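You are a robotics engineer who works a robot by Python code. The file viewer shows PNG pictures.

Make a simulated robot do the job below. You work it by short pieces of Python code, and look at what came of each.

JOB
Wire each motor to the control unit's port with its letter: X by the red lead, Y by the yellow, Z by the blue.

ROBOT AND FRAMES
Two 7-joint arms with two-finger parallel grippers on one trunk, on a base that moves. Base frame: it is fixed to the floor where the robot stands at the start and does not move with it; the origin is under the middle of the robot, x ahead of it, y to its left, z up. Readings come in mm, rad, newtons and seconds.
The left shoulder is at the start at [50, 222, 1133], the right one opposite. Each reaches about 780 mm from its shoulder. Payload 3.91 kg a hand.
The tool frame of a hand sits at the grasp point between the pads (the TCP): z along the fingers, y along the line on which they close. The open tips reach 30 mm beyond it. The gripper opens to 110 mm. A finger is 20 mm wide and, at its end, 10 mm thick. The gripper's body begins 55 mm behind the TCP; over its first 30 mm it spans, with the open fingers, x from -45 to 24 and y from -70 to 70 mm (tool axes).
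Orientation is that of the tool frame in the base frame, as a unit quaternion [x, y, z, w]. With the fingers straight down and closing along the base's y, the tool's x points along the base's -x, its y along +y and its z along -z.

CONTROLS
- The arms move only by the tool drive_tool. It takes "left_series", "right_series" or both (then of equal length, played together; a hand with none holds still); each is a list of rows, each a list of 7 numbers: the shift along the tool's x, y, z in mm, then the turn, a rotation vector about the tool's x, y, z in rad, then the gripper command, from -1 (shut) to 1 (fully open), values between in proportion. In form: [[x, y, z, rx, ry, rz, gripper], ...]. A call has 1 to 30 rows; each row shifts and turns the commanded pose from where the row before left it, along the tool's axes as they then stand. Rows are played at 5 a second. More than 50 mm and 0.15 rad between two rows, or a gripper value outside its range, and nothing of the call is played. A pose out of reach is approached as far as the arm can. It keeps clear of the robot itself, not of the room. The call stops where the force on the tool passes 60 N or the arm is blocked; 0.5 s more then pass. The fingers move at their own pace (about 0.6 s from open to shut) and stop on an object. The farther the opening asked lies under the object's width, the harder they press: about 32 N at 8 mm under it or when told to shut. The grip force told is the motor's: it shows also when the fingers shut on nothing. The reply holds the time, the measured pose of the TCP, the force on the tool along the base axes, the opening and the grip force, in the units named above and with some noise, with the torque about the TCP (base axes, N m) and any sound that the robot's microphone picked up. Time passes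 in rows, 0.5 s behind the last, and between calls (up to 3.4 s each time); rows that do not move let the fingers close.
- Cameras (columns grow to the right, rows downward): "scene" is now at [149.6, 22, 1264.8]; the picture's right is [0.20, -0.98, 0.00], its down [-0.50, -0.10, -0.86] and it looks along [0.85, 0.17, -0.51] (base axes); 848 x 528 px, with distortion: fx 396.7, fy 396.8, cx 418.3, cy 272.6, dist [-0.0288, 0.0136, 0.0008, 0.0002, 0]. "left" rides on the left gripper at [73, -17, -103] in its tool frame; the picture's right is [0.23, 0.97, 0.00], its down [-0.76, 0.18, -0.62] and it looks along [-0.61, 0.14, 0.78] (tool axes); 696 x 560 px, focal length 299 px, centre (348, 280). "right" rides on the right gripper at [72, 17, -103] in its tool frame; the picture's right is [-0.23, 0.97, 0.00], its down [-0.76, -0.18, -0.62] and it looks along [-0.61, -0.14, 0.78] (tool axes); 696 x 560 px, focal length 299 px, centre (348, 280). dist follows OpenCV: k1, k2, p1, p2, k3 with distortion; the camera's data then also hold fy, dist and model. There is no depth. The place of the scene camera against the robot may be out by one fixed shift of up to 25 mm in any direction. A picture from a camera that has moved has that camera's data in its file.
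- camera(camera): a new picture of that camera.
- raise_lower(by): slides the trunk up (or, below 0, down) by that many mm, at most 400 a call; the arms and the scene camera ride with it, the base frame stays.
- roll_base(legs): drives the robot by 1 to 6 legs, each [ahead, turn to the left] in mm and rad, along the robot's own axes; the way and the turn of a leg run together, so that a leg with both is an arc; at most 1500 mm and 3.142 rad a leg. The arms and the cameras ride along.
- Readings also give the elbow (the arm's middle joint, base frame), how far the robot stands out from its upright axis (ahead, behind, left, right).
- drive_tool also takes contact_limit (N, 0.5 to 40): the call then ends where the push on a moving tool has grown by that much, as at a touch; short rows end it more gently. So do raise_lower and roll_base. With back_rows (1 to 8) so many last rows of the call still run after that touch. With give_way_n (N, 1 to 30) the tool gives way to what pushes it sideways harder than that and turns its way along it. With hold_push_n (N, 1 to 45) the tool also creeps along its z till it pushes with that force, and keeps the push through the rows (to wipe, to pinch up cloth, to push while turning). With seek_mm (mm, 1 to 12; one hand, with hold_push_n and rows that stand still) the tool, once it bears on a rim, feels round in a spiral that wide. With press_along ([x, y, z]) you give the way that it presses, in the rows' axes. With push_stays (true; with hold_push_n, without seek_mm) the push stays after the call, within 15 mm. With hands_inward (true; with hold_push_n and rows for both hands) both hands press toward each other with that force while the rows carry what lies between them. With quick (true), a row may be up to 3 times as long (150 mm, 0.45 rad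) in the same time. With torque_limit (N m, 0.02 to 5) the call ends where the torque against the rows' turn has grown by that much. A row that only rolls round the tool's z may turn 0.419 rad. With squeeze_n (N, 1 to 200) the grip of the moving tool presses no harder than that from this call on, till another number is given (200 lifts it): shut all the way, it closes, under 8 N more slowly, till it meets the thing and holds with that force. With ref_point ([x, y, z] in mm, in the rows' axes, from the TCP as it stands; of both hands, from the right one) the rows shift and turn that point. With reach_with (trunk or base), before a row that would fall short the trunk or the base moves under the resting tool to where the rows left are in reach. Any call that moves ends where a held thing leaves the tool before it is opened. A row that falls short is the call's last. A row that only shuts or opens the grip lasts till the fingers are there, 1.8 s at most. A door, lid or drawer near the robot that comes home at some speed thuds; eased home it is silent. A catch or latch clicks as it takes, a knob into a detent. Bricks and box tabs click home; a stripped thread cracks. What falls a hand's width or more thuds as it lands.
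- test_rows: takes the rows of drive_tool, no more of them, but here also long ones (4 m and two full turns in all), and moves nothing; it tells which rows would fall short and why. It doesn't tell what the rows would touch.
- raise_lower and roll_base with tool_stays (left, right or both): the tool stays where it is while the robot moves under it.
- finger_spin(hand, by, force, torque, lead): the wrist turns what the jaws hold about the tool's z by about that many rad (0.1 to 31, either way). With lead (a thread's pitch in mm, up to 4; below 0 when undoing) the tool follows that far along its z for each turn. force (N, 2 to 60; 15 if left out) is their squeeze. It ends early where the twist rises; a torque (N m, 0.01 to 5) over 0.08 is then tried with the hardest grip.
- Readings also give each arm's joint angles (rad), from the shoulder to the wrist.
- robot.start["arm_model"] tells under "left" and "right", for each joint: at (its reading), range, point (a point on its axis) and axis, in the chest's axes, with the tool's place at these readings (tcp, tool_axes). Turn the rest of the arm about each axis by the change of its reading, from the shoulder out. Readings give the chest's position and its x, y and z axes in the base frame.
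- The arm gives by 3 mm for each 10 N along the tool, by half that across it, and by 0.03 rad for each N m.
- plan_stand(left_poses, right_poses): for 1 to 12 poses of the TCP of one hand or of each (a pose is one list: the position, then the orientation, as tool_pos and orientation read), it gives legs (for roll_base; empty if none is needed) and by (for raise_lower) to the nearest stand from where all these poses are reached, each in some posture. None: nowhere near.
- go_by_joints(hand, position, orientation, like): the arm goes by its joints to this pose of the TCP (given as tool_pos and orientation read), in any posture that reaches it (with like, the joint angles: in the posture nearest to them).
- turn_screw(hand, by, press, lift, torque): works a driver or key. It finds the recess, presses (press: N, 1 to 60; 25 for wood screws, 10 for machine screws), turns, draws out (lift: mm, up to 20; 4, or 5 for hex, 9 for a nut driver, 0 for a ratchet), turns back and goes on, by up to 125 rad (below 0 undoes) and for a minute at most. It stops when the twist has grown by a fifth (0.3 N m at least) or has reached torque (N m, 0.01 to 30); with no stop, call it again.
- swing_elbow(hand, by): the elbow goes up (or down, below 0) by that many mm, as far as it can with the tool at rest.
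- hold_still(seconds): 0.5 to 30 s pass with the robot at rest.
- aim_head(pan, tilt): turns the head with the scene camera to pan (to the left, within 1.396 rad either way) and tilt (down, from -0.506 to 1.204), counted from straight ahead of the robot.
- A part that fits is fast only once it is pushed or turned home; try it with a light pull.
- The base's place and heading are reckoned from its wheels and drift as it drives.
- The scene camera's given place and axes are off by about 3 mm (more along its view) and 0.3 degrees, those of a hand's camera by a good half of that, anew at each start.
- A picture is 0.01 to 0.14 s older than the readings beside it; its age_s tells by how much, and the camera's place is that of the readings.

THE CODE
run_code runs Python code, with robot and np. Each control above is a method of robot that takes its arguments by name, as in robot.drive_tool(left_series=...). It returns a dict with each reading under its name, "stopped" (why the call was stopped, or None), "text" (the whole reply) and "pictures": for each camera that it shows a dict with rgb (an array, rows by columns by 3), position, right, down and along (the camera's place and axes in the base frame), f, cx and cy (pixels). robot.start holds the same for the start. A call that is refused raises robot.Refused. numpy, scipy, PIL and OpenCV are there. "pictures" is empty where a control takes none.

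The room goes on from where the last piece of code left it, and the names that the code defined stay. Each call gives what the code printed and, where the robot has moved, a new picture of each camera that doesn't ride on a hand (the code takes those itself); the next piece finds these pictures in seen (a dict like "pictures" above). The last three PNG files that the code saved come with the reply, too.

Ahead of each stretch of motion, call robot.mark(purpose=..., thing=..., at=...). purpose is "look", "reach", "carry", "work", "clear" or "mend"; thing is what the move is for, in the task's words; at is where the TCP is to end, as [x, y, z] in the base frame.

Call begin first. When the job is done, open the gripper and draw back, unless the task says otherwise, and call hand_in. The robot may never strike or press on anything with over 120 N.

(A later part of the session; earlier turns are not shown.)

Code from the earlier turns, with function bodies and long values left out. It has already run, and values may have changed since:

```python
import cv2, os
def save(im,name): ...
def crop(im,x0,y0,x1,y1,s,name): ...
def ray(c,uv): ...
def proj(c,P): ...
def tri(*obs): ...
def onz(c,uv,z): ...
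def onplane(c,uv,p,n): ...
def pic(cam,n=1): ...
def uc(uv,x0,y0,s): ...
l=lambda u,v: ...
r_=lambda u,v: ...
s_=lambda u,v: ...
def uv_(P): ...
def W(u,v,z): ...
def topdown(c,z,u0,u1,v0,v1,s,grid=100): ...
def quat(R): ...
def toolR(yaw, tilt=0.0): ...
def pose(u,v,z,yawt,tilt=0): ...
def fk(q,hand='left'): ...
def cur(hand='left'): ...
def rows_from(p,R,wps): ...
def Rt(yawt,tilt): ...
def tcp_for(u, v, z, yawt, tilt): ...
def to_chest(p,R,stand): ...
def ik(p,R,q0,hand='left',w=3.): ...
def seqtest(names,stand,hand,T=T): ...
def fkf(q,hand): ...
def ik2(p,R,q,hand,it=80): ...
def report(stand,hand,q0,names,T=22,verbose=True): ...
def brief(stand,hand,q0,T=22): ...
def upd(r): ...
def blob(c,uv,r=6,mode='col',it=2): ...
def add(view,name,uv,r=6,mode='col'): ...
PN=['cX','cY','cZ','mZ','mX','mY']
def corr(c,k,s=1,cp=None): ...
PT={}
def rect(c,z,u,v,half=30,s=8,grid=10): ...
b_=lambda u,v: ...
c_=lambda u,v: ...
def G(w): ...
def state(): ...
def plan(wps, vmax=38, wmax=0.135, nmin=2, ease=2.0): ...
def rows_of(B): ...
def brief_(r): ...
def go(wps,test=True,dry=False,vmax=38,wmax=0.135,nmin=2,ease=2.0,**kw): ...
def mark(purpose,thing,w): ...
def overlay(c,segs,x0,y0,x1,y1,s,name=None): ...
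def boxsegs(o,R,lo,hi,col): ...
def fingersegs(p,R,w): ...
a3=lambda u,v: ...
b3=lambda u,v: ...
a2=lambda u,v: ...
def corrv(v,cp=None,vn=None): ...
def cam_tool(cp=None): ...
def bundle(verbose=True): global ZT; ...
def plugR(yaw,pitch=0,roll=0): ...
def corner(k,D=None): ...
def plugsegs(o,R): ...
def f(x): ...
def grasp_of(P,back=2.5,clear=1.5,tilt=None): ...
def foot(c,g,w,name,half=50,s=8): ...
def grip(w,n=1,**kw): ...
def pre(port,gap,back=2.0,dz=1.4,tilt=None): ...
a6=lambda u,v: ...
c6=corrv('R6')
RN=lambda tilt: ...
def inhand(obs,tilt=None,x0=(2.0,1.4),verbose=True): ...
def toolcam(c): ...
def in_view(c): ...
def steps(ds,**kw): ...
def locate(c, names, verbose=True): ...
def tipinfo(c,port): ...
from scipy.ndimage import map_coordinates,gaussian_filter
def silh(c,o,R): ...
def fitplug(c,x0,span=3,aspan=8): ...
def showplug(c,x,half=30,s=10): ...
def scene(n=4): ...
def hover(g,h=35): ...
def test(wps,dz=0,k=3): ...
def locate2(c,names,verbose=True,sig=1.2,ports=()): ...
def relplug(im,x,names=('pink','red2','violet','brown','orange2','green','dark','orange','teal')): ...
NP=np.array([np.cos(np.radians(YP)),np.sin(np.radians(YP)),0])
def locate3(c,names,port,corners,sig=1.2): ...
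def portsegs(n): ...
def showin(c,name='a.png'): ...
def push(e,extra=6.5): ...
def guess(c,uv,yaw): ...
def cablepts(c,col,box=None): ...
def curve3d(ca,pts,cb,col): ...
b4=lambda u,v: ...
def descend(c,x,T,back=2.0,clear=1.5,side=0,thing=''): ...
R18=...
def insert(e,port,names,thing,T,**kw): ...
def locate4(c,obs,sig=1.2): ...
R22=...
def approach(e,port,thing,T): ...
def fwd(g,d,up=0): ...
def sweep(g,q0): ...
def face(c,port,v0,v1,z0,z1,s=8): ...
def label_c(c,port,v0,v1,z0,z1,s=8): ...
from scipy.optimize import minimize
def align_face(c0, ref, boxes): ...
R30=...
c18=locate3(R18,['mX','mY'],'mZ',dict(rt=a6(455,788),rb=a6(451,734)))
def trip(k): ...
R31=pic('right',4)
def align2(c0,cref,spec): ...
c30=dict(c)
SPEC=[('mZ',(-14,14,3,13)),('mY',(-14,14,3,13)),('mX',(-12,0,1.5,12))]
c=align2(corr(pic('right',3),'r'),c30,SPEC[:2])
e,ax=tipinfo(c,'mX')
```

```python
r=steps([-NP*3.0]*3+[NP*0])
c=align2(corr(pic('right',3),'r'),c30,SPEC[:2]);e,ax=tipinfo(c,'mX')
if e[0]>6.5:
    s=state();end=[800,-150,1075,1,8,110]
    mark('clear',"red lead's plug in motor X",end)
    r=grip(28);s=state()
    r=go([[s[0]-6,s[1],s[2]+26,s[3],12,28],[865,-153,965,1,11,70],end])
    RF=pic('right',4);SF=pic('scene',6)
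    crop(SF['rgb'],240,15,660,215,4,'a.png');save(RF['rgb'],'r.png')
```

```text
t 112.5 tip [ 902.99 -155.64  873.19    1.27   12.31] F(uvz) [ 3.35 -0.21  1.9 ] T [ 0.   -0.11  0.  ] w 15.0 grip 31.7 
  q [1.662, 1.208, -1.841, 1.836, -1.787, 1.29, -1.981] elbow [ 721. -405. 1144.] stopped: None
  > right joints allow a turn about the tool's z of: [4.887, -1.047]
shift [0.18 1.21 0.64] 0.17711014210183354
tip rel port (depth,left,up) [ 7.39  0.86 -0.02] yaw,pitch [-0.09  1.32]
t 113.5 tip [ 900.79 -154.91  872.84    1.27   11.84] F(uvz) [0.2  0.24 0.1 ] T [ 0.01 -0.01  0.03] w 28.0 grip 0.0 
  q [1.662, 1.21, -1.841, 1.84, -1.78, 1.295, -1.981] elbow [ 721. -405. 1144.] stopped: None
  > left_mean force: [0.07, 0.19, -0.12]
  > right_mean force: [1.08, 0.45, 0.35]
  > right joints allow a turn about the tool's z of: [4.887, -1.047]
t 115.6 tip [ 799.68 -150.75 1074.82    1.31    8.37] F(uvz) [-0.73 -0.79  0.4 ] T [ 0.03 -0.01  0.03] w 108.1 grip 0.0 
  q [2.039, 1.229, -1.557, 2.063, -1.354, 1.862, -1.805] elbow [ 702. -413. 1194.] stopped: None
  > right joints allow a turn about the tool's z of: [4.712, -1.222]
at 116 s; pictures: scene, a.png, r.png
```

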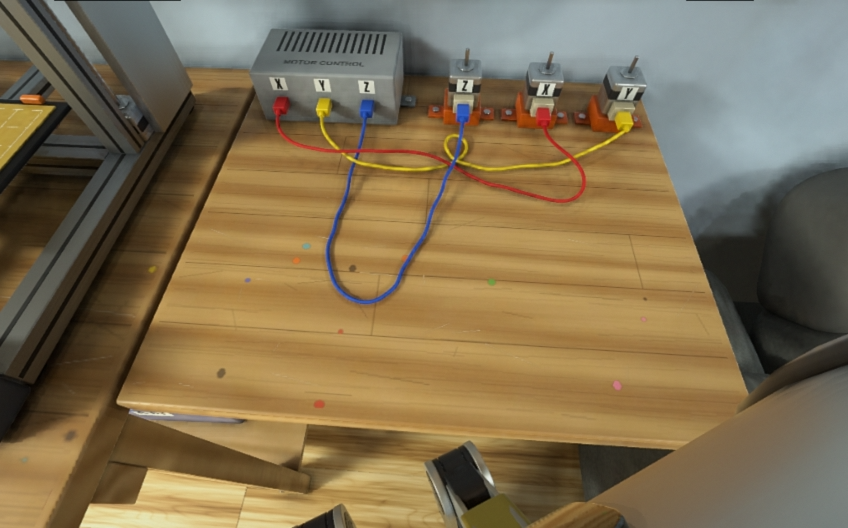

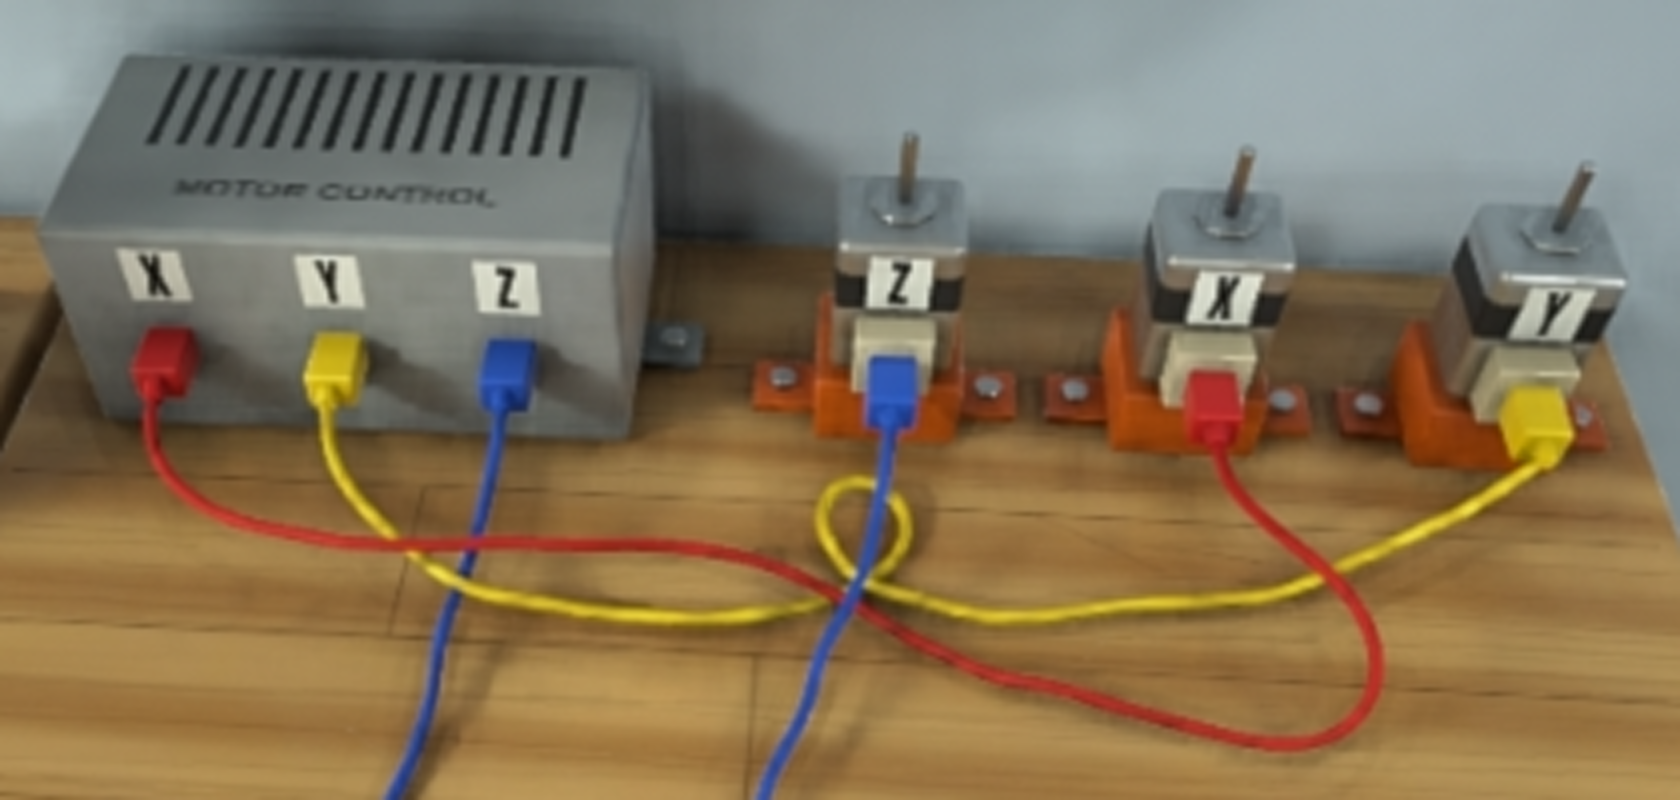

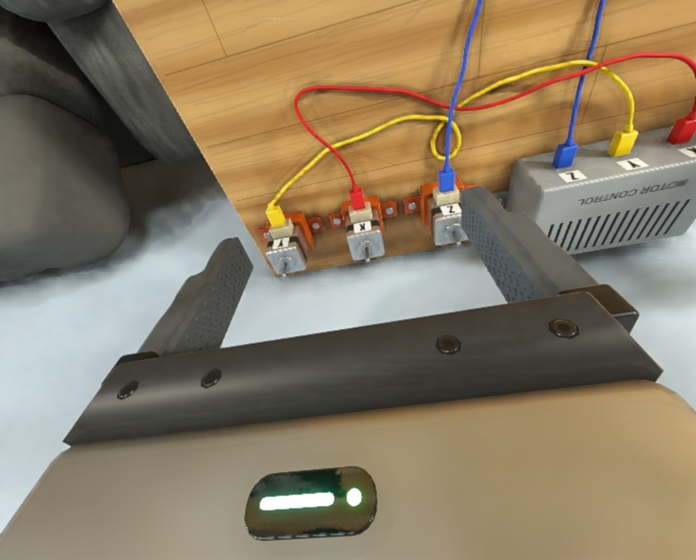

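```python
c=corr(RF,'r');ims=[]
for n in PN:
    q=proj(c,PT[n]).round().astype(int);x0=int(np.clip(q[0]-24,0,696-48));y0=q[1]-30
    ims.append(cv2.resize(RF['rgb'][y0:y0+48,x0:x0+48],None,fx=10,fy=10,interpolation=cv2.INTER_CUBIC))
save(np.vstack([np.hstack(ims[:3]),np.hstack(ims[3:])]),'a.png')
```

```text
at 116 s; pictures: a.png
```

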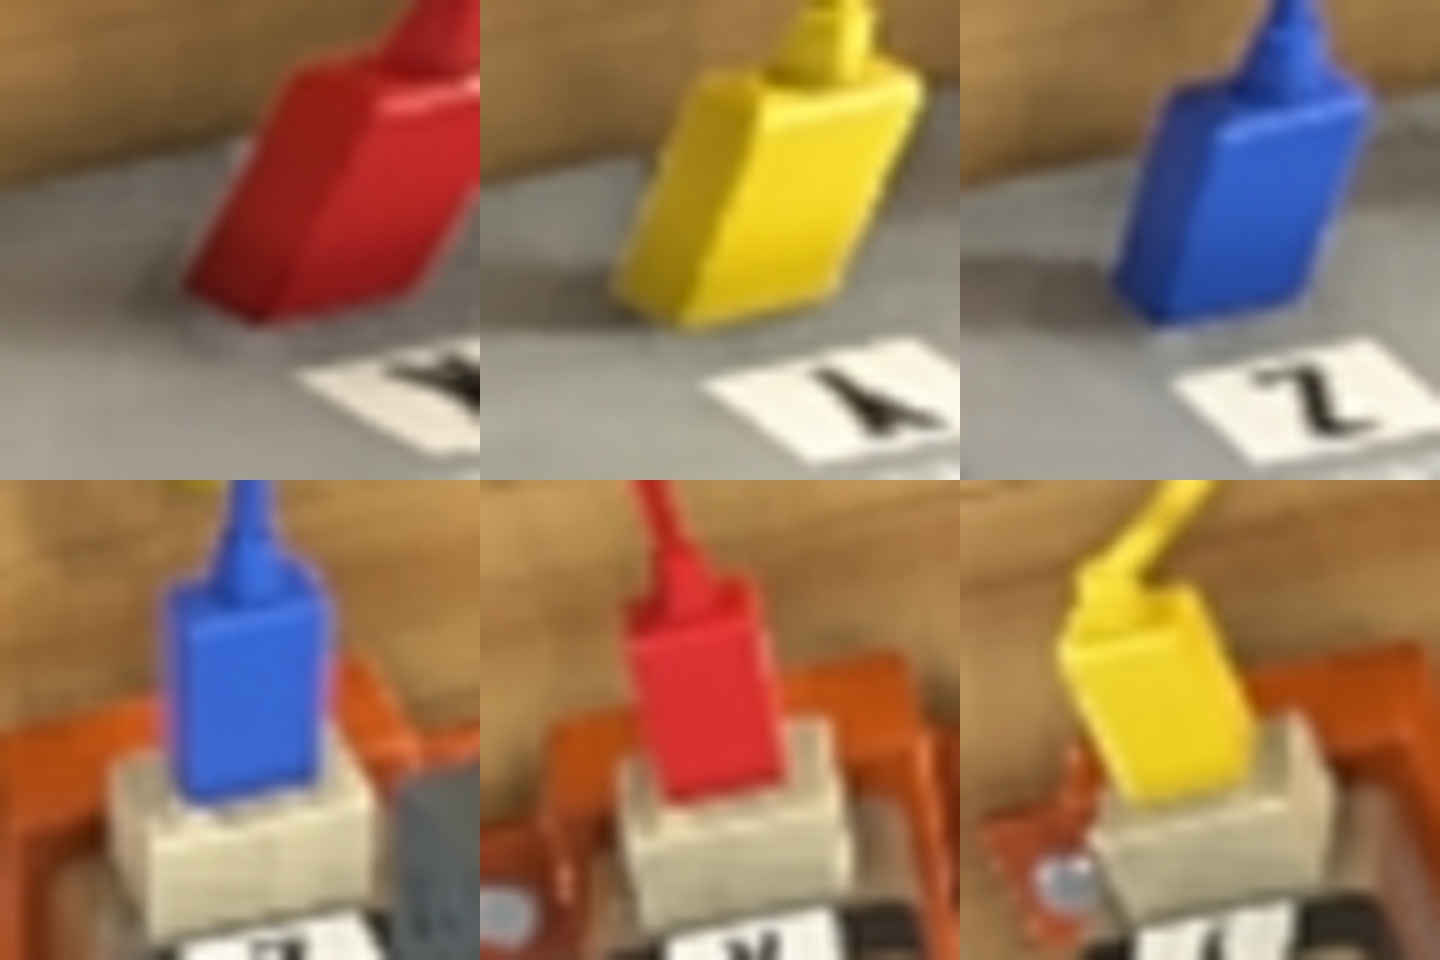

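Request:
hand_in()

```text
Handed in.
```

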